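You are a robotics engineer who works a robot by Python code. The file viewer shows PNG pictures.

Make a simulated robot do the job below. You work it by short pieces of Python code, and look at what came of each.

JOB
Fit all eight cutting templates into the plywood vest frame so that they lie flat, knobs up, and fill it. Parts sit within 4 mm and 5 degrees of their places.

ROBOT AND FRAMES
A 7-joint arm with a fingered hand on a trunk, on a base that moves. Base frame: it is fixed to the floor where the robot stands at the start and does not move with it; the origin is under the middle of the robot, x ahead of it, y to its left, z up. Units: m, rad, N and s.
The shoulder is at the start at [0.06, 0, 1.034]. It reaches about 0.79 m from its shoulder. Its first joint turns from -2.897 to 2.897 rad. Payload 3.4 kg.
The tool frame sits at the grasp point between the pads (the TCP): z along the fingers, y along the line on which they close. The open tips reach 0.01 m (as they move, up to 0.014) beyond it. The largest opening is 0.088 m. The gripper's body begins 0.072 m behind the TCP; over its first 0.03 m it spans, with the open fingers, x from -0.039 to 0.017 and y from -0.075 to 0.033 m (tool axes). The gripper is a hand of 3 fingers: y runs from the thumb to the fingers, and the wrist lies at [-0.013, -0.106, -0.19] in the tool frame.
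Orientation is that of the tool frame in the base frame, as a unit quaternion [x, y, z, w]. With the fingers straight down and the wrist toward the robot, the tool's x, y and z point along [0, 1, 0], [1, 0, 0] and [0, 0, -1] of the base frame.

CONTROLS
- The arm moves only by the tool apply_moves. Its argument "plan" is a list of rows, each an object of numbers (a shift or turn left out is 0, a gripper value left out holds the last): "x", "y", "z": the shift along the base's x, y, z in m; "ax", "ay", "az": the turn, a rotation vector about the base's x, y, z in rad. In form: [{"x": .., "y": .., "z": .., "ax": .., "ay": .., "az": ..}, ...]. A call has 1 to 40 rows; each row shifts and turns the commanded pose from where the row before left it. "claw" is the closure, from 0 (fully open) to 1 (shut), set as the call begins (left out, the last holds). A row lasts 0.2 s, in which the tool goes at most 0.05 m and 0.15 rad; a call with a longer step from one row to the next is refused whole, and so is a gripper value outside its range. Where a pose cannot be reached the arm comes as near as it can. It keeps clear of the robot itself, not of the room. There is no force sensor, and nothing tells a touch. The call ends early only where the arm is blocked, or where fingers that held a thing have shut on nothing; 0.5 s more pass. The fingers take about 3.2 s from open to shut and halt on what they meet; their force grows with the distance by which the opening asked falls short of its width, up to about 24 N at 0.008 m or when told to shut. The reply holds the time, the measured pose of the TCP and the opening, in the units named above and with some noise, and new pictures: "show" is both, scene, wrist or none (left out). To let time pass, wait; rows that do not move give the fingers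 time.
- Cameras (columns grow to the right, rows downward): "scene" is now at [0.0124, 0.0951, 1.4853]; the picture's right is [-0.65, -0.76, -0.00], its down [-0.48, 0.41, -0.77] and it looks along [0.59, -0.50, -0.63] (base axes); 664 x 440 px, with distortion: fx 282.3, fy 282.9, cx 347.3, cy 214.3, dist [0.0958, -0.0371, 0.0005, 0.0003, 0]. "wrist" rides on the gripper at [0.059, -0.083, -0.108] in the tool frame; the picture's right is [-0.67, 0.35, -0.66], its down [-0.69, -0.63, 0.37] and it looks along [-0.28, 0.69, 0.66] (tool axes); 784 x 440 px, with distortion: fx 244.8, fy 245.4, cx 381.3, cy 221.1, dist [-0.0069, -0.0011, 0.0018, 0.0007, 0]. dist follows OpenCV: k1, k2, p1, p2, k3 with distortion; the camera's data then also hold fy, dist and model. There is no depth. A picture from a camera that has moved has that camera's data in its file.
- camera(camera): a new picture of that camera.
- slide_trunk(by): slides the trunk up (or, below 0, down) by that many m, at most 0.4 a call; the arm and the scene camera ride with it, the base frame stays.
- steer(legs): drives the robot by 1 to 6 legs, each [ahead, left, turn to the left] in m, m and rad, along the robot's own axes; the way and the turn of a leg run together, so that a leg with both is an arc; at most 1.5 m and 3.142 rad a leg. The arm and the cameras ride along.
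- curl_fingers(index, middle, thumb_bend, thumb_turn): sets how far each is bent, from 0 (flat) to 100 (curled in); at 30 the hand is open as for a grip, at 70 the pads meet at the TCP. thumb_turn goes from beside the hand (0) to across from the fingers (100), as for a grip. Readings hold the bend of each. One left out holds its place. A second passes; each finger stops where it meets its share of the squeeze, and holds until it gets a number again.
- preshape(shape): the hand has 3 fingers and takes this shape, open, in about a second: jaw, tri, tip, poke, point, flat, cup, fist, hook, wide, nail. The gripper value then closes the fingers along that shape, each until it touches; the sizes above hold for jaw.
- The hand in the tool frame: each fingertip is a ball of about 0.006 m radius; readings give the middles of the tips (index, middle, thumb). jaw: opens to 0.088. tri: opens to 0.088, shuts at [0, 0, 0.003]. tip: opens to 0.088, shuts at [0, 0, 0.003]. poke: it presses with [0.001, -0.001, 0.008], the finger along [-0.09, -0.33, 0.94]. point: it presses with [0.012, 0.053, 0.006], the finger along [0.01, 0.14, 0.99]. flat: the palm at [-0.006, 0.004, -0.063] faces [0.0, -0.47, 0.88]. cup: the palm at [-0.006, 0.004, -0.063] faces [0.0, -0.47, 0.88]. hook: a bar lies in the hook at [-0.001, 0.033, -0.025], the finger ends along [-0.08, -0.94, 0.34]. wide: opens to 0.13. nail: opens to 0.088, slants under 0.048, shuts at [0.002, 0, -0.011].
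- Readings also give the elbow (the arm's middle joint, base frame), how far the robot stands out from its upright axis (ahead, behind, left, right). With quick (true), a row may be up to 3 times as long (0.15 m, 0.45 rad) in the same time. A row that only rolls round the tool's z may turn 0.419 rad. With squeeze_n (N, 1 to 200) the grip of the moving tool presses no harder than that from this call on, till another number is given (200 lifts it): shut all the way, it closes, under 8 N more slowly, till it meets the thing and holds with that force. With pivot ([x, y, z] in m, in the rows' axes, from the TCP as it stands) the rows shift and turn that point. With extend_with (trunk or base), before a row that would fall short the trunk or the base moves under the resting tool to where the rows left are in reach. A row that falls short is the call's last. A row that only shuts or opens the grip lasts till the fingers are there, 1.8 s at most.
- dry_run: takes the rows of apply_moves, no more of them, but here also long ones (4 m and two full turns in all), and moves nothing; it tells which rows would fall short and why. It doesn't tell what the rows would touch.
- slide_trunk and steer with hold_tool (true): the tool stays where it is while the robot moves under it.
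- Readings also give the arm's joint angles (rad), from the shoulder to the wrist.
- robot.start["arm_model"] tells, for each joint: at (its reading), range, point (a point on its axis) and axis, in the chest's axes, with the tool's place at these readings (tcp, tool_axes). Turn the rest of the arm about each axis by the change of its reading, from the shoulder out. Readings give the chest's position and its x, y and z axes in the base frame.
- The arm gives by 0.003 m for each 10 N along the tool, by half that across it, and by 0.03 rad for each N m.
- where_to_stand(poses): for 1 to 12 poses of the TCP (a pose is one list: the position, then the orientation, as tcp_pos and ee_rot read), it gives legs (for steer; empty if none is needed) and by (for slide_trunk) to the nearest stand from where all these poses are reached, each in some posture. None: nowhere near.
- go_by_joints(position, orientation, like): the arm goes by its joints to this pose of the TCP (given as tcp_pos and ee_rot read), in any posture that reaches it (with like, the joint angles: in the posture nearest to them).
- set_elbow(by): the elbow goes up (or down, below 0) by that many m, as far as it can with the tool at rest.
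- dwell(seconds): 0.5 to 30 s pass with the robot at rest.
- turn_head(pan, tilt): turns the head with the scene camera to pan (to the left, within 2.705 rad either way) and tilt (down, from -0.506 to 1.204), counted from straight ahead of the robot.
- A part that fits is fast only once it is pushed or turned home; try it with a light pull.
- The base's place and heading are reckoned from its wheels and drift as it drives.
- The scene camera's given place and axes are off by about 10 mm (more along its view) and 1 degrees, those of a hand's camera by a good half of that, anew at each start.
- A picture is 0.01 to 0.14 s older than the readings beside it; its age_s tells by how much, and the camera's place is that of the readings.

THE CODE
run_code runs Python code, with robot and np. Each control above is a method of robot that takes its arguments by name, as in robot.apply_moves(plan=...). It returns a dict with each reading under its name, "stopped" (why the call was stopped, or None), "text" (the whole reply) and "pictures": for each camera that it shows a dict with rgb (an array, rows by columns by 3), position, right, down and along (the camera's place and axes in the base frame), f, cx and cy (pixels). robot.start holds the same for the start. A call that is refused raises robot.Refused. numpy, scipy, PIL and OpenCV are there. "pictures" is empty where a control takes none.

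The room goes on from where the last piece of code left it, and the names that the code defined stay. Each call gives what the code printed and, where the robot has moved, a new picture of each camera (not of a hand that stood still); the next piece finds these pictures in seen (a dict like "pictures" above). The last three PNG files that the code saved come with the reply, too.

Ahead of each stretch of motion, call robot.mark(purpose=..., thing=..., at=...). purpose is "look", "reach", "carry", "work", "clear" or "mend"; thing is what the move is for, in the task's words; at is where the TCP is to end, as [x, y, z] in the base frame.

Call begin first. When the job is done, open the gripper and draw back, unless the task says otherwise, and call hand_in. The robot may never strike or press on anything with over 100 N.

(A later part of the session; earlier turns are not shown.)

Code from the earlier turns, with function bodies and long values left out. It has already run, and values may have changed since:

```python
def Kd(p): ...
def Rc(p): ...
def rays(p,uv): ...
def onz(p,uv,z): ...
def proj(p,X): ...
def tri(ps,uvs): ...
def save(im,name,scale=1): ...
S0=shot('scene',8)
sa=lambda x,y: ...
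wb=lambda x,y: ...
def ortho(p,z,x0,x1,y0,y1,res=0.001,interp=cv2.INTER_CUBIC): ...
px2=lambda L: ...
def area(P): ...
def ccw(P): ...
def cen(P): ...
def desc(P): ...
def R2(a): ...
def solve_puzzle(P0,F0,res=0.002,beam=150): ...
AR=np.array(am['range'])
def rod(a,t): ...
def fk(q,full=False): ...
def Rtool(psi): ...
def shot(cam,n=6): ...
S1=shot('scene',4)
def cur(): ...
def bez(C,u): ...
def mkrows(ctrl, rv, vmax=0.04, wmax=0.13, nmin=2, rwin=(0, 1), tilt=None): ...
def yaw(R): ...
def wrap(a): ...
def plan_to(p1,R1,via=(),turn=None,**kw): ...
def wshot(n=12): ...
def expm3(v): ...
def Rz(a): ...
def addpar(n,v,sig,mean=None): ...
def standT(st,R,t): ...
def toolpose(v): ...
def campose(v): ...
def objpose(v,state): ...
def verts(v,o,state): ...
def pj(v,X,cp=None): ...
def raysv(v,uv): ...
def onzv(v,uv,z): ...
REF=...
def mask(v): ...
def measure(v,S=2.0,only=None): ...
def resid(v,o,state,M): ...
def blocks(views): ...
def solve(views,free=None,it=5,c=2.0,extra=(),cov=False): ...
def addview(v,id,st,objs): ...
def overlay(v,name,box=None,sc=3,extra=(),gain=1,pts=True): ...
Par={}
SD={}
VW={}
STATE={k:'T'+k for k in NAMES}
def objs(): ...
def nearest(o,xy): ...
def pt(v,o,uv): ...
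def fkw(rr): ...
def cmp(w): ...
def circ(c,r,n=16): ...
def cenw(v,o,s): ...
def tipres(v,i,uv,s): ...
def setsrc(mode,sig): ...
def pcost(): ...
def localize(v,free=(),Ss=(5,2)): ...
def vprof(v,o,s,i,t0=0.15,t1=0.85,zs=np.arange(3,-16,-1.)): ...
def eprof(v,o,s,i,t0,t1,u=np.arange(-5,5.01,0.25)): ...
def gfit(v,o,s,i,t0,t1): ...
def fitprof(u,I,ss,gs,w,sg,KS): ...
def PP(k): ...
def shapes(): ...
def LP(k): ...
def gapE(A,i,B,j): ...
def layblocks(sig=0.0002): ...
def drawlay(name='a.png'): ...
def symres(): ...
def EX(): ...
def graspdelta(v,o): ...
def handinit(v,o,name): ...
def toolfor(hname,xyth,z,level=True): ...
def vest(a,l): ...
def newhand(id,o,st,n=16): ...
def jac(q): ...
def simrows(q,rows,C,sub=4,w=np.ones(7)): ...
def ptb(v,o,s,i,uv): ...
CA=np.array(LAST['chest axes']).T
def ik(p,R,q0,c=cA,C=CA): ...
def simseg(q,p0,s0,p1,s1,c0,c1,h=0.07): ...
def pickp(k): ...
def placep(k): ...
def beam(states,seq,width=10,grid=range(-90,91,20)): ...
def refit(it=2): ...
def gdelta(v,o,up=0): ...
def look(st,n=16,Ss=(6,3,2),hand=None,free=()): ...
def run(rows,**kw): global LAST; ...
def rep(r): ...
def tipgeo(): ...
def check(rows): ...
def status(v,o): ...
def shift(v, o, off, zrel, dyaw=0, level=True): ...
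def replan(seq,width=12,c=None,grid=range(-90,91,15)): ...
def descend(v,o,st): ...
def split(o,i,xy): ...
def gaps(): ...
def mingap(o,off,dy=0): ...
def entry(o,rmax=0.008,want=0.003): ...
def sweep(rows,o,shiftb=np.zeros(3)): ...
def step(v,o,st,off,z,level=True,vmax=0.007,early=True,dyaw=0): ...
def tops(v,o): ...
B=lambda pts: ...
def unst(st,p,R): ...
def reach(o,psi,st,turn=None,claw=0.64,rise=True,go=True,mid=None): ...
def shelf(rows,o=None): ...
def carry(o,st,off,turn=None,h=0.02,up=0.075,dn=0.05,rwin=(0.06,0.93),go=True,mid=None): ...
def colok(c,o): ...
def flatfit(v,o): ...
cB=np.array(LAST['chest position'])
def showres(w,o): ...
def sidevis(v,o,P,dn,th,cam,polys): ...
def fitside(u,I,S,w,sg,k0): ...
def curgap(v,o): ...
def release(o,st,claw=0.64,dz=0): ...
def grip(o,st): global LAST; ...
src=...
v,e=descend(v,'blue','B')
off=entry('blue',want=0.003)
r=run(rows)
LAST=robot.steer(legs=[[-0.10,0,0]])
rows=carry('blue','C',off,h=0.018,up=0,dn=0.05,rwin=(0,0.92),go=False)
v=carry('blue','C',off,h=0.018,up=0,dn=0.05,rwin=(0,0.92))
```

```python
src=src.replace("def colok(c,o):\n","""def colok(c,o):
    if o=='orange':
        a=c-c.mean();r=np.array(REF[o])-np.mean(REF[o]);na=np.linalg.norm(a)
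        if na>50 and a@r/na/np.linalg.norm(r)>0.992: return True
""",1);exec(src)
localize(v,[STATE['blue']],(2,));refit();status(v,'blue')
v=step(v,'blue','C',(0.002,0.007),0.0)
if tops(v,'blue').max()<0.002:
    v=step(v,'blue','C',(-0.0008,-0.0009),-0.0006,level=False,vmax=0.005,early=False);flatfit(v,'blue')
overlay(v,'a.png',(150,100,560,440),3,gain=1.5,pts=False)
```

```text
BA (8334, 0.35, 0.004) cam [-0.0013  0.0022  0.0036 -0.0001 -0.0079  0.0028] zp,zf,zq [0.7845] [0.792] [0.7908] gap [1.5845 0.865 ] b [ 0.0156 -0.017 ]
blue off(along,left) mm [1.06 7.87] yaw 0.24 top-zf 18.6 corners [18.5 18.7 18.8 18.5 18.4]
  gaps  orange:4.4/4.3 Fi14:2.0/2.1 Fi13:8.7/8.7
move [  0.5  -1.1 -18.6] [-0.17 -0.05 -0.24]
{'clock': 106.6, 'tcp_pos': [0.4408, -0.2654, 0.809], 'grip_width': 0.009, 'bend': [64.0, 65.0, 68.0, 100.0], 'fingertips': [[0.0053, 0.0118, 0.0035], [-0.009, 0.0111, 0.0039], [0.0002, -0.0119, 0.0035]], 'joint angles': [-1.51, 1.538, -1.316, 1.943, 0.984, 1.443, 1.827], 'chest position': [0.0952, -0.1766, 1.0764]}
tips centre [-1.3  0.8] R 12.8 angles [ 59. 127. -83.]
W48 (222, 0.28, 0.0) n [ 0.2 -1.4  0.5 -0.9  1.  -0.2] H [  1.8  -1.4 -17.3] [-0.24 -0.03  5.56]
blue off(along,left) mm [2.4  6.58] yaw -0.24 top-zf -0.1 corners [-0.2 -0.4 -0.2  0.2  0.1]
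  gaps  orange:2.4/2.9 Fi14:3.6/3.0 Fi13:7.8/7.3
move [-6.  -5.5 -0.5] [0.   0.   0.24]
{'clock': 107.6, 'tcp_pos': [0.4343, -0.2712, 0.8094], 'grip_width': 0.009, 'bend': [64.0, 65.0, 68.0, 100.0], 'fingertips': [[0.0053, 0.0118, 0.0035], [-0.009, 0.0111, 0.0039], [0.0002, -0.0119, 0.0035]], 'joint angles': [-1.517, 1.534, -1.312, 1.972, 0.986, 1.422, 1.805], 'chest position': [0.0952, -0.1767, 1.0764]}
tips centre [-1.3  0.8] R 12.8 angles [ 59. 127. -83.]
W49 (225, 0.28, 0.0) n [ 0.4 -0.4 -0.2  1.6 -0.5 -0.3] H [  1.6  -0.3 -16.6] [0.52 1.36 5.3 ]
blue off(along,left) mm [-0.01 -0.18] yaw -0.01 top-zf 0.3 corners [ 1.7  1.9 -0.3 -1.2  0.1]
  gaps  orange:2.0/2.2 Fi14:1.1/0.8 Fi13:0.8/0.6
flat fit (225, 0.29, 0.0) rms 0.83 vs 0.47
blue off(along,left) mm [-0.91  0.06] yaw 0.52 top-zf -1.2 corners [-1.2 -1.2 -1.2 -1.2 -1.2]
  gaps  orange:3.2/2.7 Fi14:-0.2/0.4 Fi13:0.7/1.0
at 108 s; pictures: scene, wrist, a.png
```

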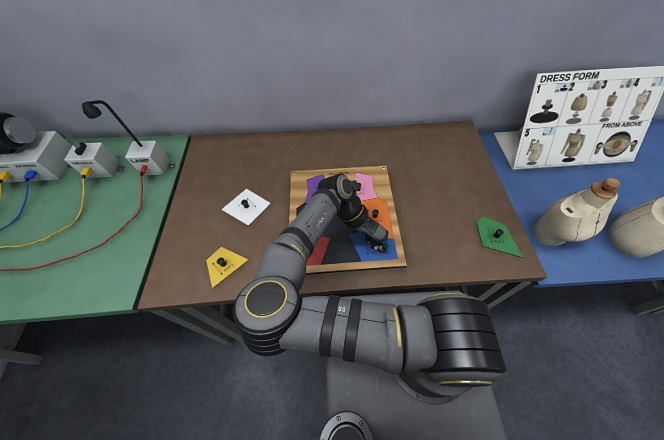

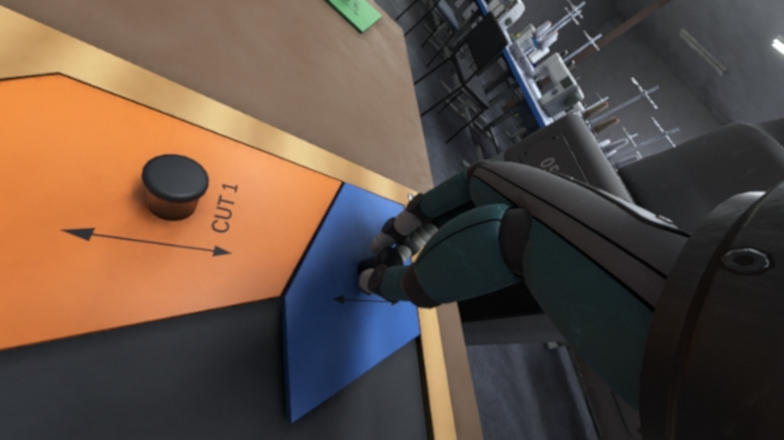

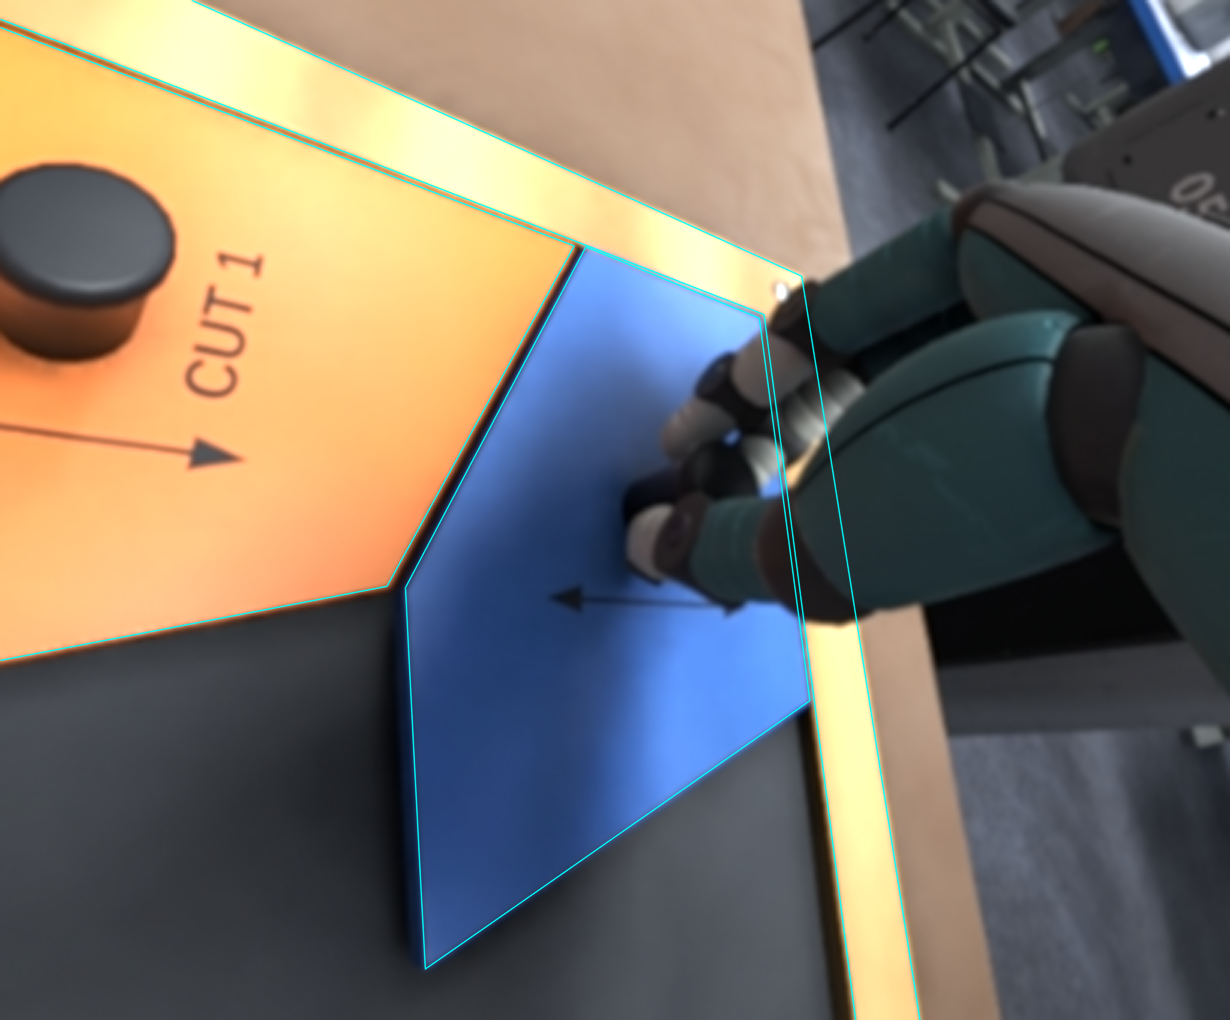

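```python
v=release('blue','C',dz=-0.001);showres(v,'blue')
cC=np.array(LAST['chest position'])
res=replan([('green',cC,cC),('yellow',cC,cC),('white',cC,cC)],grid=range(-90,91,10))
for x in res[:12:3]: print(round(x[0],1),[(h[0],h[1],h[2]) for h in x[5]])
rows=reach('green',-128,'C',go=False);shelf(rows)
```

```text
{'clock': 108.9, 'tcp_pos': [0.4331, -0.2705, 0.8081], 'grip_width': 0.0297, 'bend': [55.0, 55.0, 56.0, 100.0], 'fingertips': [[0.0048, 0.0223, 0.0042], [-0.0089, 0.022, 0.0034], [-0.0001, -0.0237, 0.0024]], 'joint angles': [-1.517, 1.536, -1.309, 1.972, 0.988, 1.421, 1.806], 'chest position': [0.0952, -0.1766, 1.0764]}
W50 (245, 0.33, 0.0) n [ 1.1 -0.3 -0.3  0.4 -1.6 -0.3]
BA (9026, 0.34, 0.003) cam [-0.0013  0.0022  0.0036 -0.0002 -0.008   0.0028] zp,zf,zq [0.7845] [0.792] [0.7908] gap [1.5983 0.8695] b [ 0.0175 -0.0168]
blue off(along,left) mm [-0.41  0.03] yaw 0.03 top-zf -1.2 corners [-1.2 -1.2 -1.2 -1.2 -1.2]
  gaps  orange:2.5/2.7 Fi14:0.7/0.4 Fi13:1.0/0.8
W50 0.0 [-0.  -0.1 -0.1 -0.2 -0.1 -0.3 -0.4 -0.3 -0.3 -0.2 -0.1 -0.  -0. ] w 4.3 g 0.1
W50 1.0 [ 0.   0.  -0.   0.1 -0.  -0.  -0.2 -0.2 -0.1  0.   0.1  0.1  0.2  0.1  0.1  0.1] w 0.0 g 0.1
W50 3.0 [-0. -0. -0.  0.] w 0.0 g 1.8
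W50 4.0 [0.1 0.1 0.1 0.1 0.1 0.2 0.1 0.3 0.3 0.3 0.3 0.3 0.4 0.4] w 2.2 g 4.8
21.487250063940525
   green -129 -123 [-0.48  1.41 -1.23  1.96  1.15  0.62  0.64] [-1.34  1.6  -1.36  1.14  0.91  1.6   1.96] [0.1  0.37 0.02] [ 0.1   0.41 -0.02]
   yellow -34 -75 [-1.92  1.55 -1.28  1.26  0.87  0.93  1.11] [-2.05  1.37 -1.24  2.26  1.03  0.75  1.04] [ 0.08  0.4  -0.  ] [0.11 0.3  0.02]
   white -11 128 [-1.33  1.44 -1.05  1.03  0.98  0.57  0.3 ] [-0.39  1.03 -0.28  1.31  0.62  1.44 -2.78] [0.1  0.33 0.02] [0.23 0.23 0.05]
21.5 [('green', -129, -123), ('yellow', -34, -75), ('white', -11, 128)]
21.6 [('green', -119, -113), ('yellow', -34, -75), ('white', -11, 128)]
21.7 [('green', -119, -113), ('yellow', -34, -75), ('white', -21, 118)]
21.8 [('green', -129, -123), ('yellow', -44, -85), ('white', -21, 118)]
12 rows; max dq 0.16 margin [1.33 0.52 1.1  0.37 1.74 0.56 1.2 ] end [-0.52  1.37 -1.28  1.99  1.13  0.65  0.61] every row is in reach
clear of shelf 0.118
at 109 s; pictures: scene, wrist
```

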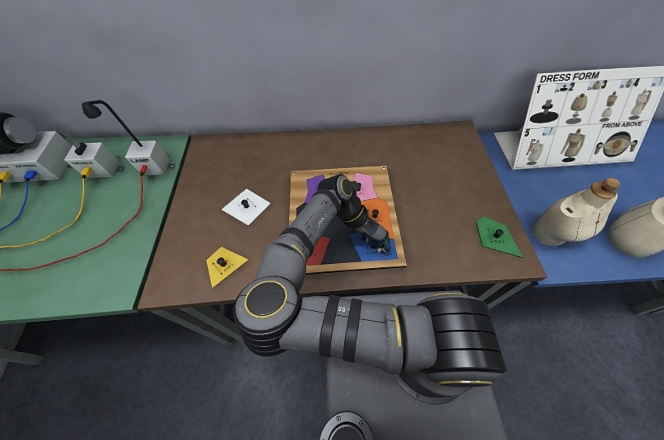

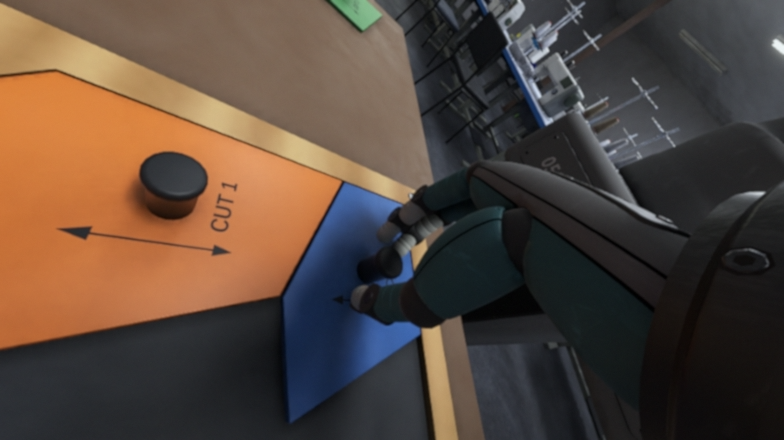

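```python
v=reach('green',-124,'C')
v,e=descend(v,'green','C')
if abs(e).max()<0.002: v=grip('green','C')
refit();off=entry('green',rmax=0.005,want=0.003)
rows=carry('green','C',off,h=0.018,dn=0.07,go=False)
```

```text
12 rows; max dq 0.17 margin [1.33 0.52 1.1  0.35 1.7  0.56 1.2 ] end [-0.51  1.32 -1.26  2.02  1.16  0.58  0.49] every row is in reach
{'clock': 111.7, 'tcp_pos': [0.3021, -0.5977, 0.8277], 'grip_width': 0.0295, 'bend': [55.0, 55.0, 57.0, 100.0], 'fingertips': [[0.0048, 0.0223, 0.0042], [-0.0089, 0.022, 0.0034], [-0.0001, -0.0237, 0.0024]], 'joint angles': [-0.504, 1.311, -1.258, 2.012, 1.14, 0.586, 0.499], 'chest position': [0.0946, -0.179, 1.076]}
W51 (37, 0.36, 0.0) n [ 0.5  0.   0.1  3.  -0.4  1.9]
BA (9063, 0.34, 0.003) cam [-0.0013  0.0022  0.0036 -0.0003 -0.008   0.0028] zp,zf,zq [0.7845] [0.792] [0.7908] gap [1.5967 0.872 ] b [ 0.016  -0.0154]
delta [ 0.0001  0.0011 -0.0281]
{'clock': 112.8, 'tcp_pos': [0.3034, -0.5957, 0.7993], 'grip_width': 0.0295, 'bend': [55.0, 55.0, 57.0, 100.0], 'fingertips': [[0.0048, 0.0223, 0.0042], [-0.0089, 0.022, 0.0034], [-0.0001, -0.0237, 0.0024]], 'joint angles': [-0.482, 1.344, -1.176, 2.0, 1.19, 0.513, 0.51], 'chest position': [0.0946, -0.179, 1.076]}
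W52 (37, 0.39, 0.0) n [-0.6 -0.6  0.3  1.9  0.  -0.5]
left [-0.4976  0.4437 -0.8054]
tips centre [-1.5  2.5] R 14.1 angles [ 64. 126. -77.]
{'clock': 115.4, 'tcp_pos': [0.3035, -0.5958, 0.7993], 'grip_width': 0.0085, 'bend': [64.0, 66.0, 67.0, 100.0], 'fingertips': [[0.0049, 0.0121, 0.0034], [-0.0095, 0.011, 0.003], [0.0017, -0.0112, 0.0031]], 'joint angles': [-0.48, 1.344, -1.176, 2.0, 1.19, 0.513, 0.51], 'chest position': [0.0946, -0.179, 1.076]}
tips centre [-1.5  1.1] R 12.7 angles [ 60. 129. -75.]
W53 (39, 0.22, 0.0) n [-0. -0. -0. -0.  0. -0.] H [  0.7  -0.6 -15. ] [ -0.06   0.25 125.56]
BA (9139, 0.34, 0.003) cam [-0.0013  0.0022  0.0036 -0.0002 -0.008   0.0028] zp,zf,zq [0.7845] [0.792] [0.7908] gap [1.5934 0.8734] b [ 0.0153 -0.0149]
entry [-0.001 -0.001] min gap 1.39
21 rows; max dq 0.14 margin [1.36 0.49 1.11 0.39 1.67 0.43 1.14] end [-1.39  1.57 -1.37  1.21  0.88  1.56  1.87] every row is in reach
clear of knobs (np.float64(0.0335), 'blue', 15) of frame/pieces 0.0128
clear of shelf 0.148
at 115 s; pictures: scene, wrist
```

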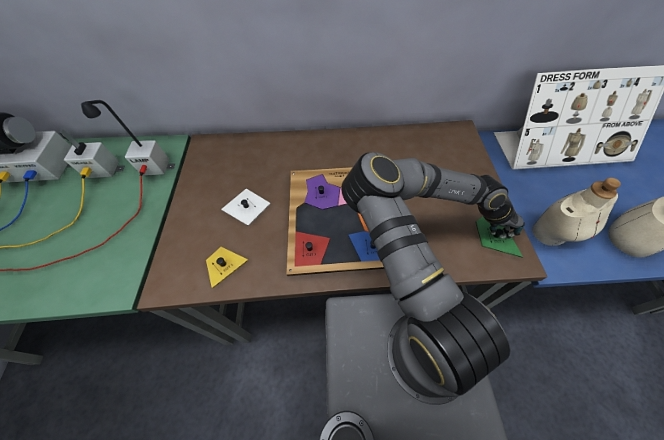

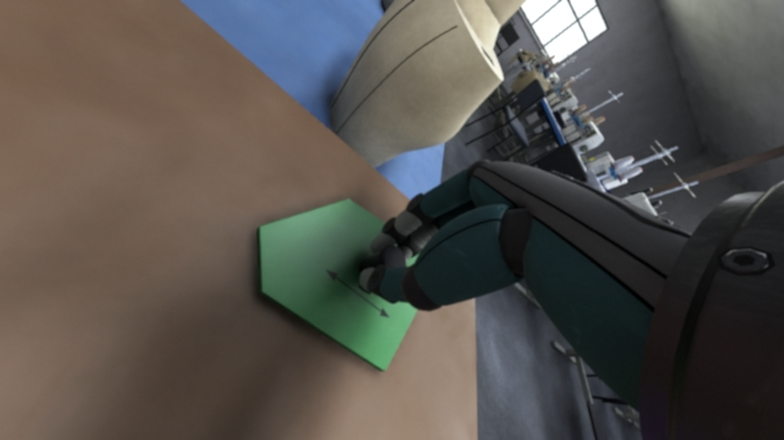

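```python
v=carry('green','C',off,h=0.018,dn=0.07);showres(v,'green');overlay(v,'a.png',(0,0,600,440),2.2)
off=entry('green',rmax=0.004,want=0.003)
```

```text
21 rows; max dq 0.14 margin [1.36 0.49 1.11 0.39 1.67 0.43 1.14] end [-1.39  1.57 -1.37  1.21  0.88  1.56  1.87] every row is in reach
clear of knobs (np.float64(0.0335), 'blue', 15) of frame/pieces 0.0128
clear of shelf 0.148
{'clock': 120.0, 'tcp_pos': [0.5945, -0.1531, 0.8256], 'grip_width': 0.0086, 'bend': [65.0, 66.0, 67.0, 100.0], 'fingertips': [[0.0058, 0.011, 0.0038], [-0.0095, 0.011, 0.003], [0.0002, -0.0118, 0.0035]], 'joint angles': [-1.386, 1.58, -1.377, 1.211, 0.89, 1.559, 1.869], 'chest position': [0.0963, -0.1771, 1.0807]}
tips centre [-1.9  0.8] R 12.8 angles [ 53. 127. -81.]
W54 (371, 0.47, 0.016) n [ 0.4  0.5 -0.8  0.8 -2.9 -0.1] H [  1.5  -1.1 -15.1] [ -2.37  -2.17 127.58]
BA (9510, 0.35, 0.003) cam [-0.0013  0.0022  0.0037 -0.0006 -0.0084  0.0028] zp,zf,zq [0.7845] [0.792] [0.7909] gap [1.571  0.8628] b [ 0.0216 -0.0244]
green off(along,left) mm [-2.73 -1.32] yaw 1.91 top-zf 17.7 corners [17.8 22.  17.2 14.3 14.5]
  gaps  red:2.1/-1.0 purple:2.7/4.6 Fi1:3.1/4.0 Fi0:1.0/3.1
W54 0.0 [ 0.   0.1  0.  -0. ] w 0.0 g 0.0
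W54 1.0 [ 0. -0.  0.] w 0.0 g 0.7
W54 2.0 [ 0.1 -0.1 -0.1  0.  -0.1 -0.1 -0.1 -0.  -0.1 -0. ] w 0.0 g 0.7
W54 3.0 [-0.1 -0.1 -0.   0.1  0.1  0.1 -0.1] w 2.9 g 0.2
W54 4.0 [ 0.  -0.2 -0.   0.1  0.1  0.1 -0.1] w 2.5 g 0.3
entry [-0.0008 -0.0008] min gap 1.46
at 120 s; pictures: scene, wrist, a.png
```

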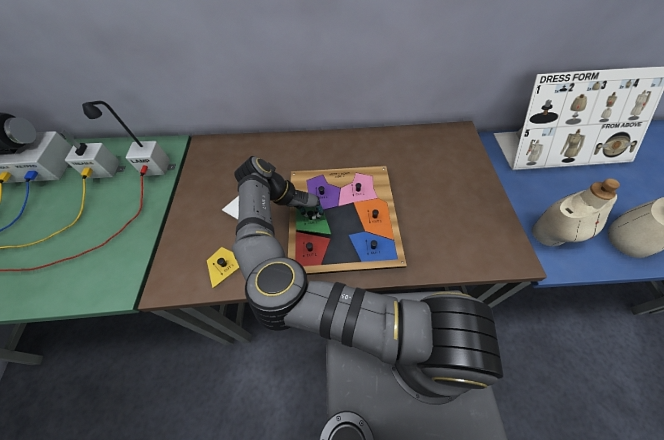

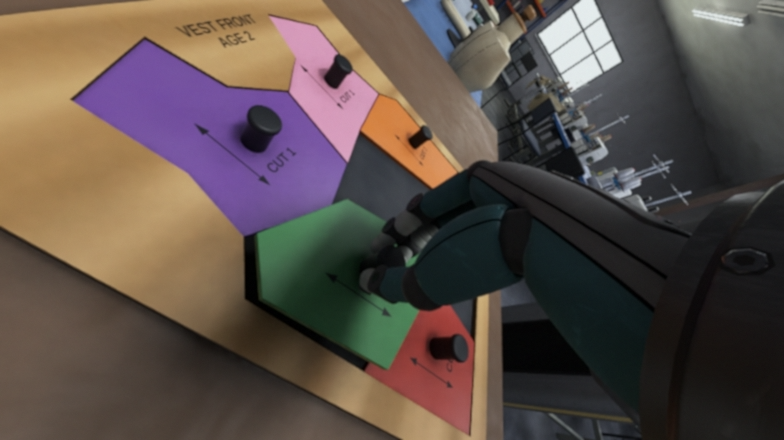

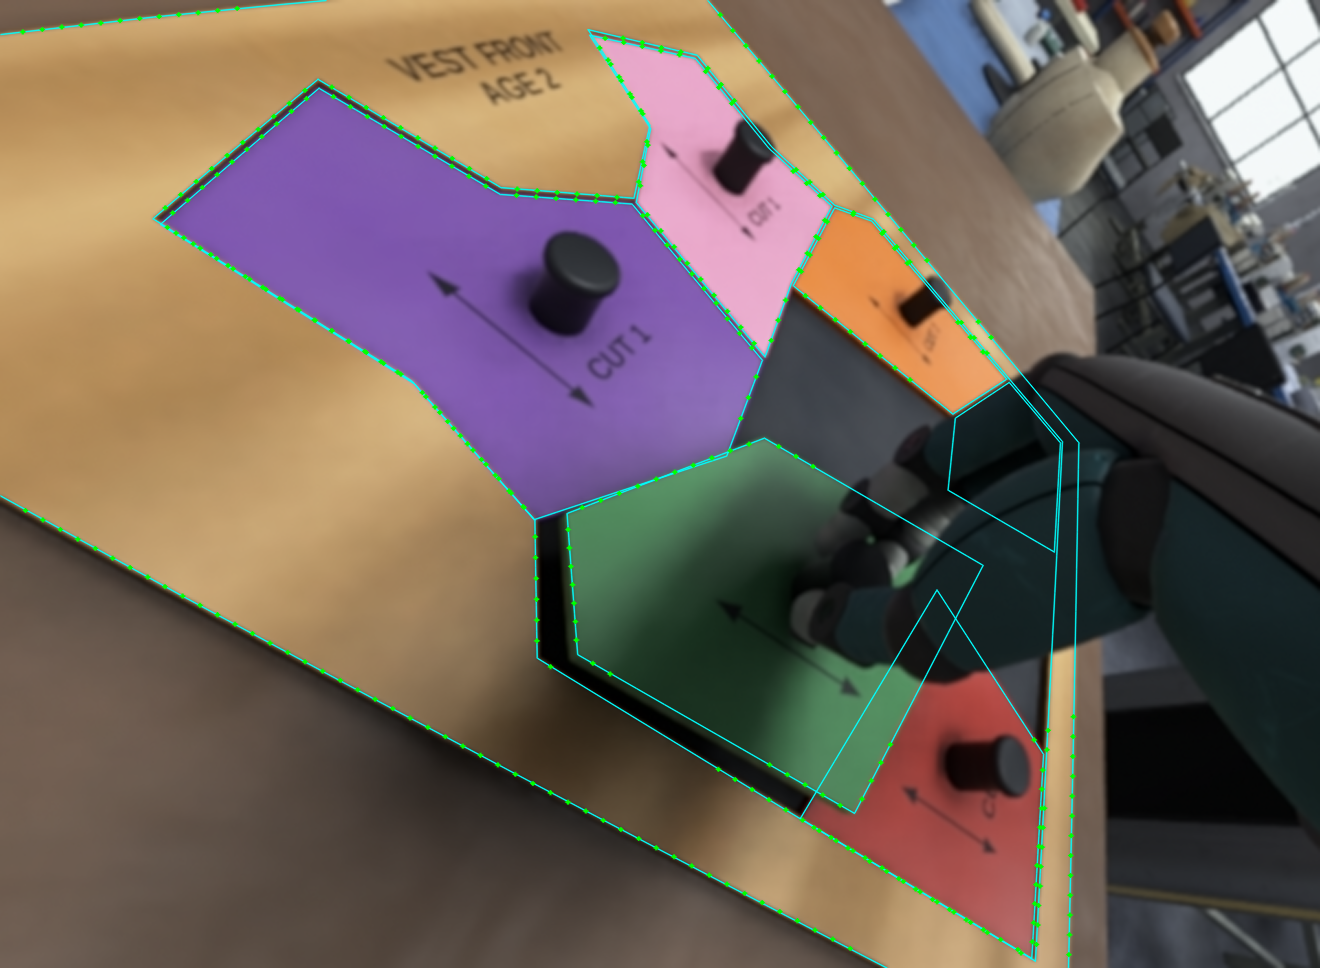

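```python
off=(-0.0008,-0.0009)
v=step(v,'green','C',off,0.0075);showres(v,'green');print(SD[STATE['green']]*1000)
```

```text
move [  1.2  -0.6 -10.1] [ 0.59 -2.91 -1.91]
{'clock': 121.2, 'tcp_pos': [0.5968, -0.1528, 0.8157], 'grip_width': 0.0086, 'bend': [65.0, 66.0, 67.0, 100.0], 'fingertips': [[0.0058, 0.011, 0.0038], [-0.0095, 0.011, 0.003], [0.0002, -0.0118, 0.0035]], 'joint angles': [-1.401, 1.585, -1.365, 1.248, 0.92, 1.51, 1.899], 'chest position': [0.0963, -0.1771, 1.0807]}
tips centre [-1.9  0.8] R 12.8 angles [ 53. 127. -81.]
W55 (373, 0.38, 0.0) n [-0.1 -0.4 -0.3  2.9 -0.3 -1.9] H [  1.4  -1.  -15.1] [ -2.37  -2.08 127.63]
green off(along,left) mm [-0.28 -1.15] yaw 0.53 top-zf 8.4 corners [8.7 8.6 8.2 8.2 8.3]
  gaps  red:2.8/2.0 purple:0.9/1.3 Fi1:1.5/1.8 Fi0:1.8/2.1
W55 0.0 [ 0.1  0.  -0.  -0.1] w 0.0 g 0.1
W55 1.0 [-0.  -0.1  0.1] w 0.0 g 0.8
W55 2.0 [-0.1  0.   0.1  0.1  0.1  0.  -0.1 -0.1 -0.1 -0.1] w 0.0 g 0.5
W55 3.0 [-0.  -0.1  0.1  0.1  0.1  0.1 -0.1] w 3.0 g 0.2
W55 4.0 [ 0.1  0.1 -0.1 -0.3 -0.1  0.  -0.1  0.3] w 2.5 g 0.3
[0.1361 0.0999 0.2102 6.8063 5.3925 3.1292]
at 121 s; pictures: scene, wrist
```

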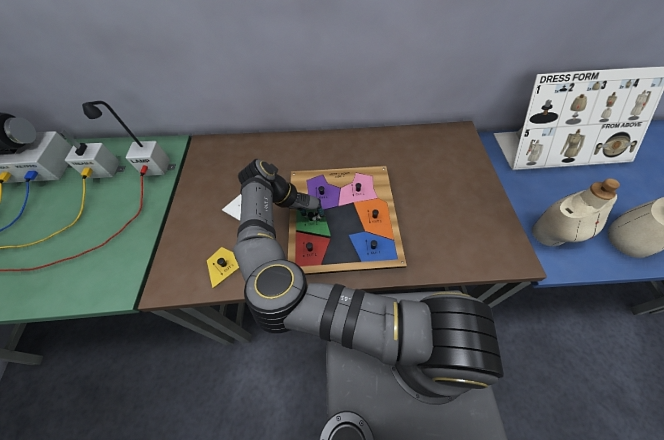

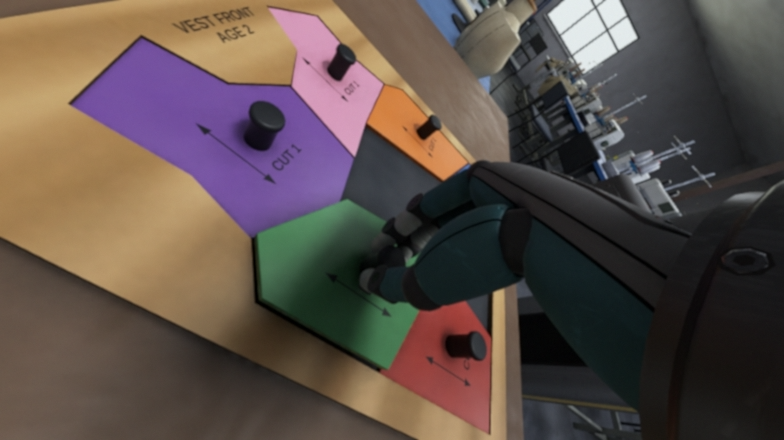

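```python
v=step(v,'green','C',(-0.0005,-0.001),-0.0003,dyaw=0.003)
overlay(v,'a.png',(150,100,560,440),3,gain=1.5,pts=False)
```

```text
move [-0.2  0.3 -8.7] [-0.19 -0.2  -0.36]
{'clock': 122.5, 'tcp_pos': [0.596, -0.1532, 0.8049], 'grip_width': 0.0086, 'bend': [65.0, 66.0, 67.0, 100.0], 'fingertips': [[0.0058, 0.011, 0.0038], [-0.0095, 0.011, 0.003], [0.0002, -0.0118, 0.0035]], 'joint angles': [-1.4, 1.6, -1.353, 1.239, 0.927, 1.499, 1.925], 'chest position': [0.0963, -0.1771, 1.0807]}
tips centre [-1.9  0.8] R 12.8 angles [ 53. 127. -81.]
W56 (367, 0.4, 0.0) n [ 0.4  0.9  0.7  1.6 -1.6  0.1] H [  1.5  -1.2 -15.4] [ -2.17  -2.24 127.56]
green off(along,left) mm [-1.01 -0.77] yaw -0.03 top-zf -1.2 corners [-1.6 -1.3 -0.8 -0.9 -1.1]
  gaps  red:1.3/1.5 purple:1.8/1.7 Fi1:2.1/2.0 Fi0:1.9/1.4
at 122 s; pictures: scene, wrist, a.png
```

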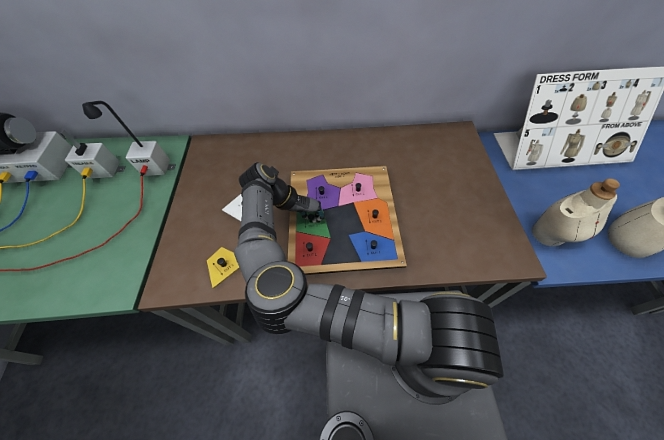

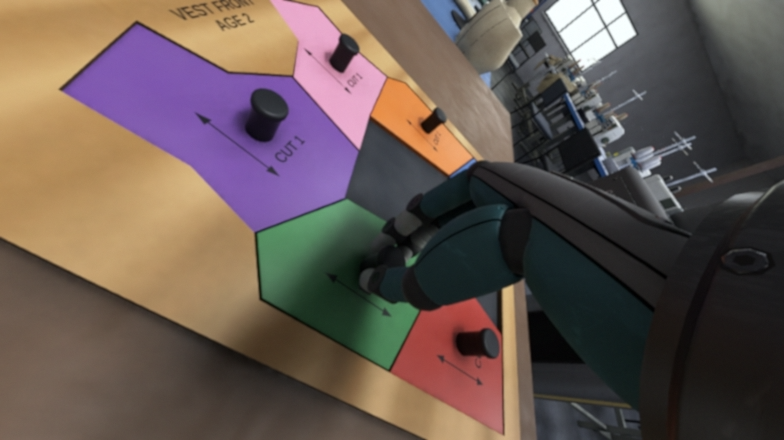

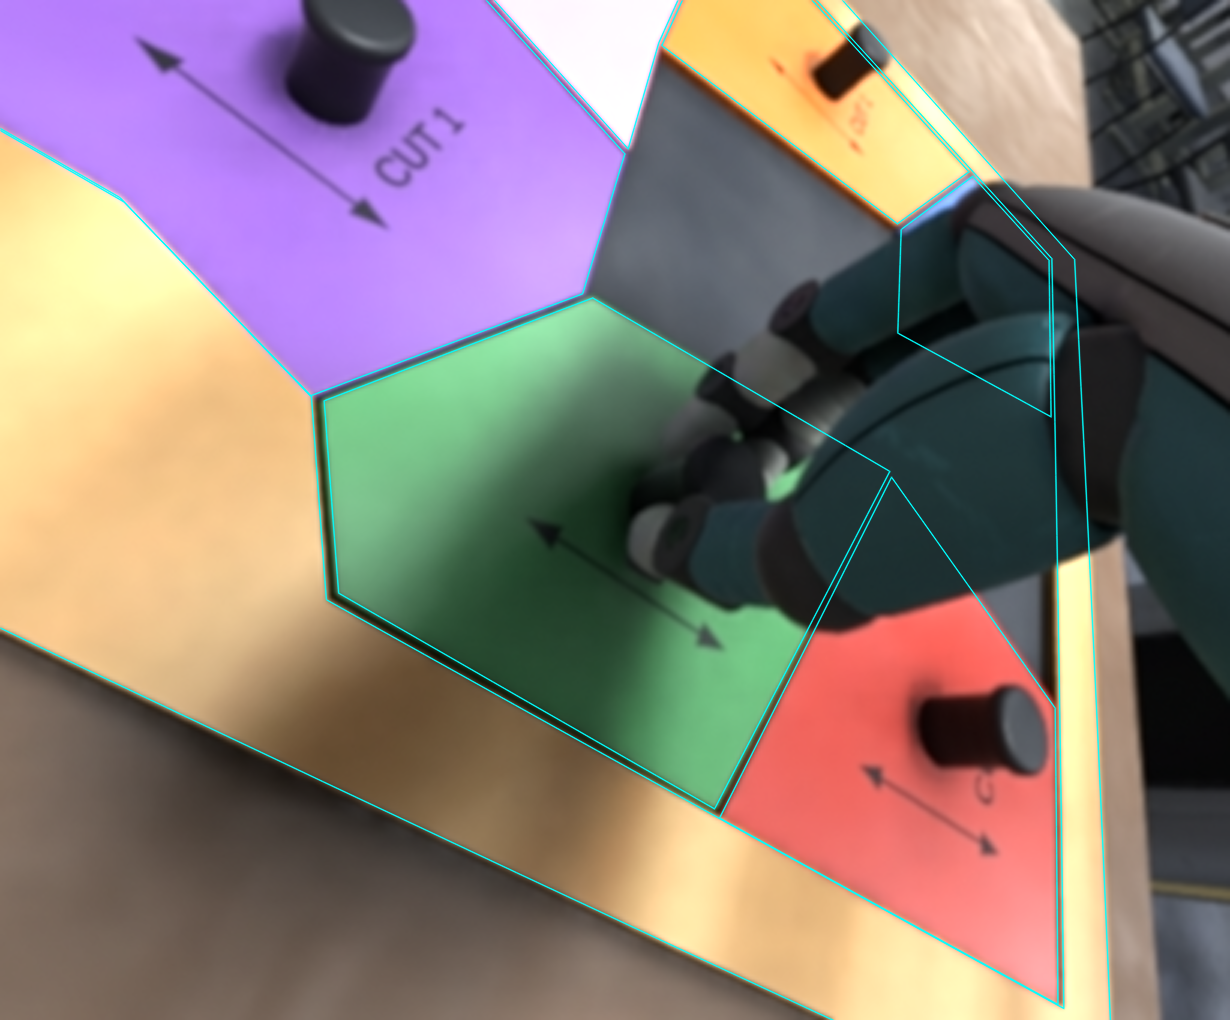

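```python
v=step(v,'green','C',(0.0,0.0012),-0.0008,level=False,vmax=0.005,early=False);fo=flatfit(v,'green')
if fo[0][1]>-0.0001:
    v=release('green','C')
    cC=np.array(LAST['chest position'])
    res=replan([('yellow',cC,cC),('white',cC,cC)],grid=range(-90,91,10),width=30)
    for x in res[:30:3]: print(round(x[0],1),[(h[0],h[1],h[2]) for h in x[5]])
```

```text
move [1.7 1.4 0.4] [-0.    0.    0.03]
{'clock': 123.3, 'tcp_pos': [0.597, -0.1519, 0.8071], 'grip_width': 0.0086, 'bend': [65.0, 66.0, 67.0, 100.0], 'fingertips': [[0.0058, 0.011, 0.0038], [-0.0095, 0.011, 0.003], [0.0002, -0.0108, 0.0035]], 'joint angles': [-1.391, 1.6, -1.354, 1.223, 0.923, 1.506, 1.929], 'chest position': [0.0962, -0.1771, 1.0807]}
tips centre [-1.9  1.3] R 12.3 angles [ 52. 128. -80.]
W57 (366, 0.37, 0.0) n [ 0.7 -0.3  0.7  0.6 -1.2  1.9] H [  1.4  -1.3 -15.2] [ -2.3  -3.1 127.7]
green off(along,left) mm [-0.09  0.62] yaw 0.09 top-zf -0.3 corners [-1.3  0.7  0.4 -0.7 -1.2]
  gaps  red:1.9/2.0 purple:1.6/1.6 Fi1:0.4/0.5 Fi0:0.4/0.1
flat fit (366, 0.42, 0.008) rms 1.66 vs 0.17
green off(along,left) mm [-0.11  0.12] yaw 0.2 top-zf -1.2 corners [-1.2 -1.2 -1.2 -1.2 -1.2]
  gaps  red:2.2/2.0 purple:1.4/1.5 Fi1:0.7/0.8 Fi0:0.8/0.7
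{'clock': 124.6, 'tcp_pos': [0.5972, -0.1516, 0.8067], 'grip_width': 0.0313, 'bend': [55.0, 56.0, 56.0, 100.0], 'fingertips': [[0.0054, 0.0219, 0.0042], [-0.0091, 0.0213, 0.003], [-0.0005, -0.023, 0.0022]], 'joint angles': [-1.393, 1.6, -1.353, 1.223, 0.925, 1.504, 1.93], 'chest position': [0.0963, -0.1771, 1.0807]}
W58 (384, 0.37, 0.0) n [ 0.7 -0.2  0.6  0.7 -1.1  1.8]
BA (11000, 0.34, 0.003) cam [-0.0013  0.0022  0.0036 -0.0003 -0.008   0.0027] zp,zf,zq [0.7845] [0.792] [0.7908] gap [1.5717 0.9002] b [ 0.0239 -0.0244]
green off(along,left) mm [0.05 0.52] yaw 0.14 top-zf -1.2 corners [-1.2 -1.2 -1.2 -1.2 -1.2]
  gaps  red:2.1/2.3 purple:1.6/1.6 Fi1:0.4/0.5 Fi0:0.5/0.2
13.92050570231234
   yellow -34 -75 [-1.92  1.55 -1.27  1.26  0.86  0.92  1.12] [-2.04  1.36 -1.22  2.26  1.03  0.74  1.05] [ 0.08  0.44 -0.  ] [0.11 0.3  0.02]
   white -11 128 [-1.33  1.44 -1.03  1.04  0.96  0.56  0.3 ] [-0.36  1.03 -0.23  1.32  0.58  1.41 -2.76] [0.1  0.32 0.02] [0.24 0.24 0.05]
13.9 [('yellow', -34, -75), ('white', -11, 128)]
14.2 [('yellow', -24, -65), ('white', -11, 128)]
14.4 [('yellow', -54, -95), ('white', -11, 128)]
14.8 [('yellow', -34, -75), ('white', -1, 138)]
15.3 [('yellow', -44, -85), ('white', -31, 108)]
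15.9 [('yellow', -54, -95), ('white', -1, 138)]
16.6 [('yellow', -14, -55), ('white', -21, 118)]
17.3 [('yellow', -44, -85), ('white', 9, 148)]
17.9 [('yellow', -34, -75), ('white', 49, -172)]
18.4 [('yellow', -34, -75), ('white', 59, -162)]
at 125 s; pictures: scene, wrist
```

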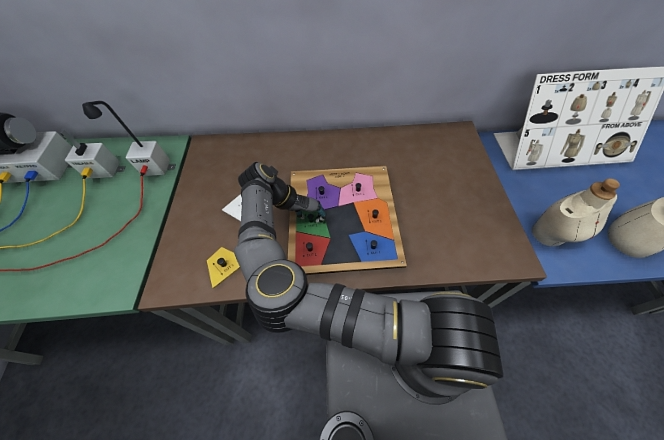

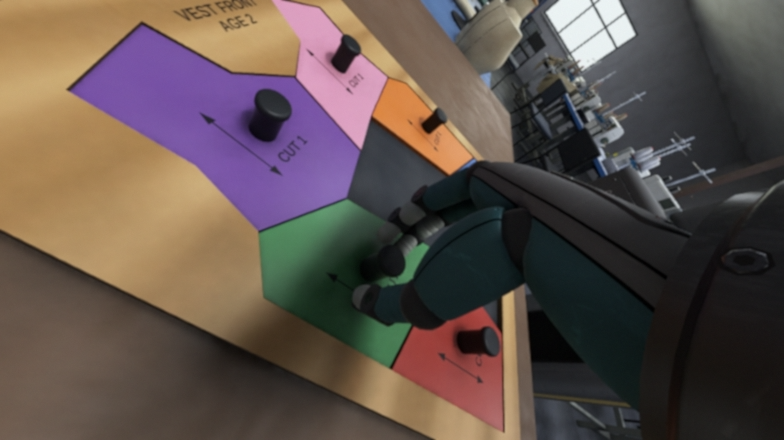

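```python
m=onzv(S1,[(832/2.4,1045/2.4),(770/2.4,1045/2.4)],0.879)[:,:2];print((m-[0.0838,-0.174])@R2(-0.432))
print((np.array(S0['position'])[:2]),(np.array(S1['position'])[:2]-[0.0838,-0.174])@R2(-0.432))
MAST=((m-[0.0838,-0.174])@R2(-0.432))[0]
def mastd(pts):
    P=np.vstack([np.linspace(pts[1],pts[3],8)[2:],np.linspace(pts[3],pts[5],6)]);return np.linalg.norm(P[:,:2]-MAST,axis=1).min()
print('blue place',mastd(fk(np.array(VW['W50']['read']['joint angles']),True)[2]))
def simseg(q,p0,s0,p1,s1,c0,c1,h=0.07):
    n=int(max(np.linalg.norm(p1-p0)/0.025+3,abs(s1-s0)/0.09))+1;u=np.linspace(0,1,n+1)[1:]
    P=p0+u[:,None]*(p1-p0);P[:,2]+=h*np.sqrt(np.clip(4*u*(1-u),0,1));q=q.copy();mx=0;mg=9;el=9;tot=0;md=9
    for p,a in zip(P,u):
        p=CA.T@(p-c0-a*(c1-c0));R=CA.T@Rtool(s0+a*(s1-s0));q0=q.copy()
        for _ in range(2):
            pc,Rq,pts,axs=fk(q,True);J=np.vstack([np.cross(axs,pc-pts).T,axs.T]);E=R@Rq.T;e=np.r_[p-pc,0.5*np.array([E[2,1]-E[1,2],E[0,2]-E[2,0],E[1,0]-E[0,1]])]
            q+=J.T@np.linalg.solve(J@J.T+1e-6*np.eye(6),e)
        mx=max(mx,abs(q-q0)[[0,1,2,4,5,6]].max());mg=min(mg,(q-AR[:,0]).min(),(AR[:,1]-q).min(),q[3]-0.45);el=min(el,pts[3][2]);tot+=np.linalg.norm(q-q0);md=min(md,mastd(pts))
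        if mg<0 or mx>1: return q,1e3,(mx,mg,el)
    return q,tot+0.05*n+30*max(0,mx-0.2)+30*max(0,0.2-mg)+50*max(0,-0.04-el)+300*max(0,0.10-md),(round(mx,2),round(mg,2),round(el,2),round(md,3))
res=replan([('yellow',cC,cC)],grid=range(-120,151,10),width=30)
for x in sorted(res,key=lambda x:x[5][0][1]): print(round(x[0],1),*x[5][0])
res=replan([('yellow',cC,cC),('white',cC,cC)],grid=range(-120,151,10),width=30)
res=replan([('white',cC,cC),('yellow',cC,cC)],grid=range(-120,151,10),width=30)
```

```text
[[-0.0466  0.1564]
 [-0.0439  0.1976]]
[0.0124 0.0951] [0.0171 0.1519]
blue place 0.13488496826434435
16.78619110819876
   yellow -64 -105 [-1.66  1.65 -1.36  0.75  0.81  1.43  1.71] [-1.9   1.5  -1.29  2.04  0.96  1.16  1.51] [ 0.08   0.3   -0.03   0.107] [ 0.1    0.49  -0.     0.057]
16.8 yellow -64 -105 [-1.66  1.65 -1.36  0.75  0.81  1.43  1.71] [-1.9   1.5  -1.29  2.04  0.96  1.16  1.51] [ 0.08   0.3   -0.03   0.107] [ 0.1    0.49  -0.     0.057]
22.1 yellow -54 -95 [-1.77  1.62 -1.34  0.96  0.82  1.25  1.51] [-1.96  1.47 -1.27  2.11  0.97  1.03  1.37] [ 0.08   0.43  -0.02   0.094] [0.09  0.45  0.    0.045]
29.3 yellow -44 -85 [-1.86  1.59 -1.31  1.12  0.83  1.08  1.32] [-2.01  1.43 -1.25  2.19  0.99  0.89  1.22] [ 0.08   0.43  -0.01   0.081] [0.1   0.38  0.01  0.035]
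35.5 yellow -34 -75 [-1.92  1.55 -1.27  1.26  0.86  0.92  1.12] [-2.04  1.36 -1.22  2.26  1.03  0.74  1.05] [ 0.08  0.44 -0.    0.07] [0.11  0.3   0.02  0.026]
39.4 yellow -24 -65 [-1.95  1.49 -1.22  1.38  0.89  0.75  0.9 ] [-2.05  1.27 -1.18  2.34  1.08  0.56  0.85] [ 0.08   0.45  -0.     0.063] [0.12  0.23  0.03  0.022]
41.6 yellow -14 -55 [-1.95  1.4  -1.14  1.48  0.94  0.59  0.65] [-2.01  1.12 -1.13  2.41  1.14  0.35  0.6 ] [ 0.09   0.45  -0.     0.059] [0.15  0.16  0.05  0.023]
45.8 yellow -4 -45 [-1.9   1.28 -1.02  1.55  0.98  0.42  0.35] [-1.84  0.85 -0.98  2.47  1.18  0.04  0.27] [ 0.1    0.45  -0.     0.058] [0.23  0.1   0.08  0.023]
49.2 yellow 6 -35 [-1.79  1.13 -0.85  1.61  1.03  0.26  0.01] [-1.44  0.57 -0.66  2.53  0.96 -0.29  0.13] [ 0.14   0.46  -0.     0.058] [0.43 0.04 0.12 0.04]
26.5 yellow 66 25 [-0.66  0.95  0.34  1.53  0.68  0.27 -1.41] [ 0.89  0.92  1.05  2.54  0.53 -0.4  -1.62] [ 0.16   0.47  -0.01   0.066] [0.18  0.02  0.14  0.195]
25.8 yellow 76 35 [-0.64  1.    0.35  1.44  0.61  0.41 -1.5 ] [ 0.97  1.02  1.09  2.49  0.85 -0.31 -2.17] [ 0.17   0.47  -0.01   0.067] [0.23  0.07  0.12  0.197]
21.2 yellow 96 55 [-0.63  1.12  0.38  1.21  0.44  0.72 -1.65] [ 0.51  0.64  0.66  2.36  1.19  0.28 -2.54] [ 0.18  0.47 -0.01  0.07] [0.22 0.2  0.12 0.2 ]
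20.5 yellow 106 65 [-0.64  1.19  0.4   1.07  0.36  0.89 -1.72] [ 0.4   0.63  0.55  2.29  0.95  0.41 -2.41] [ 0.18   0.47  -0.01   0.071] [0.16 0.28 0.11 0.2 ]
20.6 yellow 116 75 [-0.66  1.28  0.42  0.89  0.27  1.07 -1.79] [ 0.33  0.65  0.49  2.22  0.76  0.53 -2.36] [ 0.18   0.44  -0.01   0.072] [0.17 0.35 0.09 0.2 ]
21.1 yellow 126 85 [-0.71  1.4   0.45  0.65  0.2   1.27 -1.87] [ 0.29  0.68  0.47  2.14  0.6   0.63 -2.34] [ 0.19   0.2   -0.01   0.073] [0.21 0.43 0.08 0.2 ]
29.710383919338092
   yellow 116 75 [-0.66  1.28  0.42  0.89  0.27  1.07 -1.79] [ 0.33  0.65  0.49  2.22  0.76  0.53 -2.36] [ 0.18   0.44  -0.01   0.072] [0.17 0.35 0.09 0.2 ]
   white 9 148 [-1.08  1.2  -0.55  1.12  0.82  0.34 -0.27] [-0.18  1.08  0.15  1.21  0.11  1.46 -2.78] [0.18  0.35  0.07  0.174] [0.19  0.23  0.09  0.178]
14.630813878061375
   white -31 108 [-1.31  1.6  -1.26  0.79  0.87  0.86  0.89] [-0.35  0.96 -0.28  1.47  0.78  1.29 -2.63] [ 0.08   0.34  -0.02   0.144] [0.23  0.37  0.01  0.143]
   yellow 106 65 [-0.92  1.16 -0.11  1.07  0.91  1.02 -1.94] [-0.41  0.56 -0.26  2.29  1.43  0.78 -2.67] [0.12  0.44  0.08  0.182] [0.17  0.28  0.12  0.183]
at 125 s; pictures: none, as the robot has not moved
```

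```python
def check(rows):
    Q=simrows(LAST['joint angles'],rows,np.array(LAST['chest axes']).T);d=robot.dry_run(plan=rows)['text'].split('\n')[0]
    mx=abs(np.diff(Q,axis=0)).max();mg=np.minimum(Q-AR[:,0],AR[:,1]-Q).min(0);md=min(mastd(fk(q,True)[2]) for q in Q)
    print(len(rows),'rows; max dq',mx.round(2),'margin',mg.round(2),'end',Q[-1].round(2),'mast',round(md,3),d);return d.startswith('every') and mx<0.42 and mg.min()>0.06 and md>0.115
v=reach('white',-26,'C')
v,e=descend(v,'white','C')
if abs(e).max()<0.002: v=grip('white','C')
refit();showres(v,'white');gaps();off=entry('white',rmax=0.0024,want=0.003)
rows=carry('white','C',off,h=0.018,dn=0.07,go=False)
```

```text
16 rows; max dq 0.12 margin [1.33 0.46 1.14 0.83 1.94 0.49 1.07] end [-1.33  1.53 -1.24  0.86  0.9   0.82  0.73] mast 0.134 every row is in reach
{'clock': 128.2, 'tcp_pos': [0.7398, 0.001, 0.8284], 'grip_width': 0.0315, 'bend': [55.0, 56.0, 55.0, 100.0], 'fingertips': [[0.0054, 0.0219, 0.0042], [-0.0091, 0.0213, 0.003], [-0.0005, -0.023, 0.0022]], 'joint angles': [-1.328, 1.511, -1.215, 0.864, 0.859, 0.817, 0.737], 'chest position': [0.0954, -0.1776, 1.0756]}
W59 (122, 0.45, 0.0) n [ 0.  -0.6 -0.4 -1.5  2.2 -1.1]
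BA (11122, 0.34, 0.003) cam [-0.0013  0.0022  0.0037 -0.0003 -0.0081  0.0027] zp,zf,zq [0.7845] [0.792] [0.7908] gap [1.5702 0.9029] b [ 0.0249 -0.0249]
delta [-0.0016  0.0006 -0.0278]
{'clock': 129.5, 'tcp_pos': [0.7392, 0.0014, 0.8018], 'grip_width': 0.0315, 'bend': [55.0, 56.0, 55.0, 100.0], 'fingertips': [[0.0054, 0.0219, 0.0042], [-0.0091, 0.0213, 0.003], [-0.0005, -0.023, 0.0022]], 'joint angles': [-1.321, 1.559, -1.192, 0.853, 0.862, 0.77, 0.766], 'chest position': [0.0954, -0.1776, 1.0756]}
W60 (100, 0.36, 0.0) n [ 0.2 -0.2 -0.7 -2.6  0.2 -2.3]
left [ 0.0668 -0.3114  0.4297]
tips centre [-1.1  2.2] R 14.7 angles [ 66. 123. -83.]
{'clock': 132.1, 'tcp_pos': [0.7372, 0.0009, 0.8009], 'grip_width': 0.0099, 'bend': [65.0, 66.0, 65.0, 100.0], 'fingertips': [[0.0053, 0.0109, 0.0043], [-0.0088, 0.0114, 0.0029], [-0.0012, -0.0132, 0.0035]], 'joint angles': [-1.323, 1.559, -1.192, 0.853, 0.862, 0.77, 0.766], 'chest position': [0.0954, -0.1776, 1.0755]}
tips centre [-2.1 -0. ] R 13.2 angles [ 56. 120. -86.]
W61 (99, 0.31, 0.0) n [ 0.7  0.5 -0.2 -2.1 -1.1  0.2] H [  0.6  -2.2 -16. ] [-0.01 -0.29 27.22]
BA (11321, 0.34, 0.003) cam [-0.0013  0.0022  0.0037 -0.0003 -0.008   0.0026] zp,zf,zq [0.7845] [0.792] [0.7908] gap [1.562  0.9022] b [ 0.0242 -0.025 ]
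W61 0.0 [ 0.1 -0.1 -0.1  0.  -0.   0.1 -0.  -0.   0.1] w 0.0 g 0.9
W61 1.0 [-0. -0.] w 0.0 g 1.2
W61 3.0 [ 0.  0.  0.  0. -0.] w 0.0 g 0.1
W61 4.0 [-0.  -0.  -0.   0.   0.1 -0.  -0.   0. ] w 0.0 g 0.3
W61 5.0 [ 0.  -0.   0.1 -0.   0.   0.  -0.1  0.1 -0.   0.  -0.   0.1  0.1  0.   0.1 -0.2  0.1 -0.1 -0.2  0.  -0.1  0.1  0.1  0.1] w 4.4 g 0.2
yellow2-white3 [1.2 1.6]; yellow1-blue1 [1.7 1.5]; yellow3-red2 [1.7 1.6]; yellow0-Fi14 [0.8 0.8]; white5-orange2 [1.5 1.4]; white4-blue0 [1.6 1.5]; white0-pink3 [1.5 1.5]; white2-green1 [1.5 1.5]; white1-purple3 [1.5 1.5]; orange3-blue4 [1.7 1.6]; orange1-pink4 [1.7 1.6]; orange0-Fi12 [0.9 0.9]; orange4-Fi13 [1.  0.7]; blue2-Fi14 [1.  0.9]; blue3-Fi13 [1.  0.9]; red3-green0 [1.6 1.7]; red0-Fi0 [1. 1.]; red1-Fi14 [1.  0.8]; pink2-purple4 [1.7 1.4]; pink0-Fi8 [0.9 0.9]; pink1-Fi7 [0.8 0.8]; pink5-Fi11 [0.9 0.9]; pink6-Fi10 [0.9 0.8]; pink7-Fi9 [1. 1.]; green2-purple2 [1.8 1.6]; green3-Fi1 [0.9 0.8]; green4-Fi0 [1.  0.8]; purple0-Fi3 [0.9 0.9]; purple1-Fi2 [0.9 0.9]; purple5-Fi6 [1.1 1. ]; purple6-Fi5 [0.9 0.9]; purple7-Fi4 [0.8 0.8]
entry [-0.0004 -0.0004] min gap 1.29
26 rows; max dq 0.33 margin [1.47 0.5  1.37 0.82 1.66 0.65 0.41] end [-0.29  0.91 -0.18  1.45  0.65  1.32 -2.6 ] mast 0.149 every row is in reach
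clear of knobs (0.0222, 'green', 21) of frame/pieces 0.0127
clear of shelf 0.191
at 132 s; pictures: scene, wrist
```

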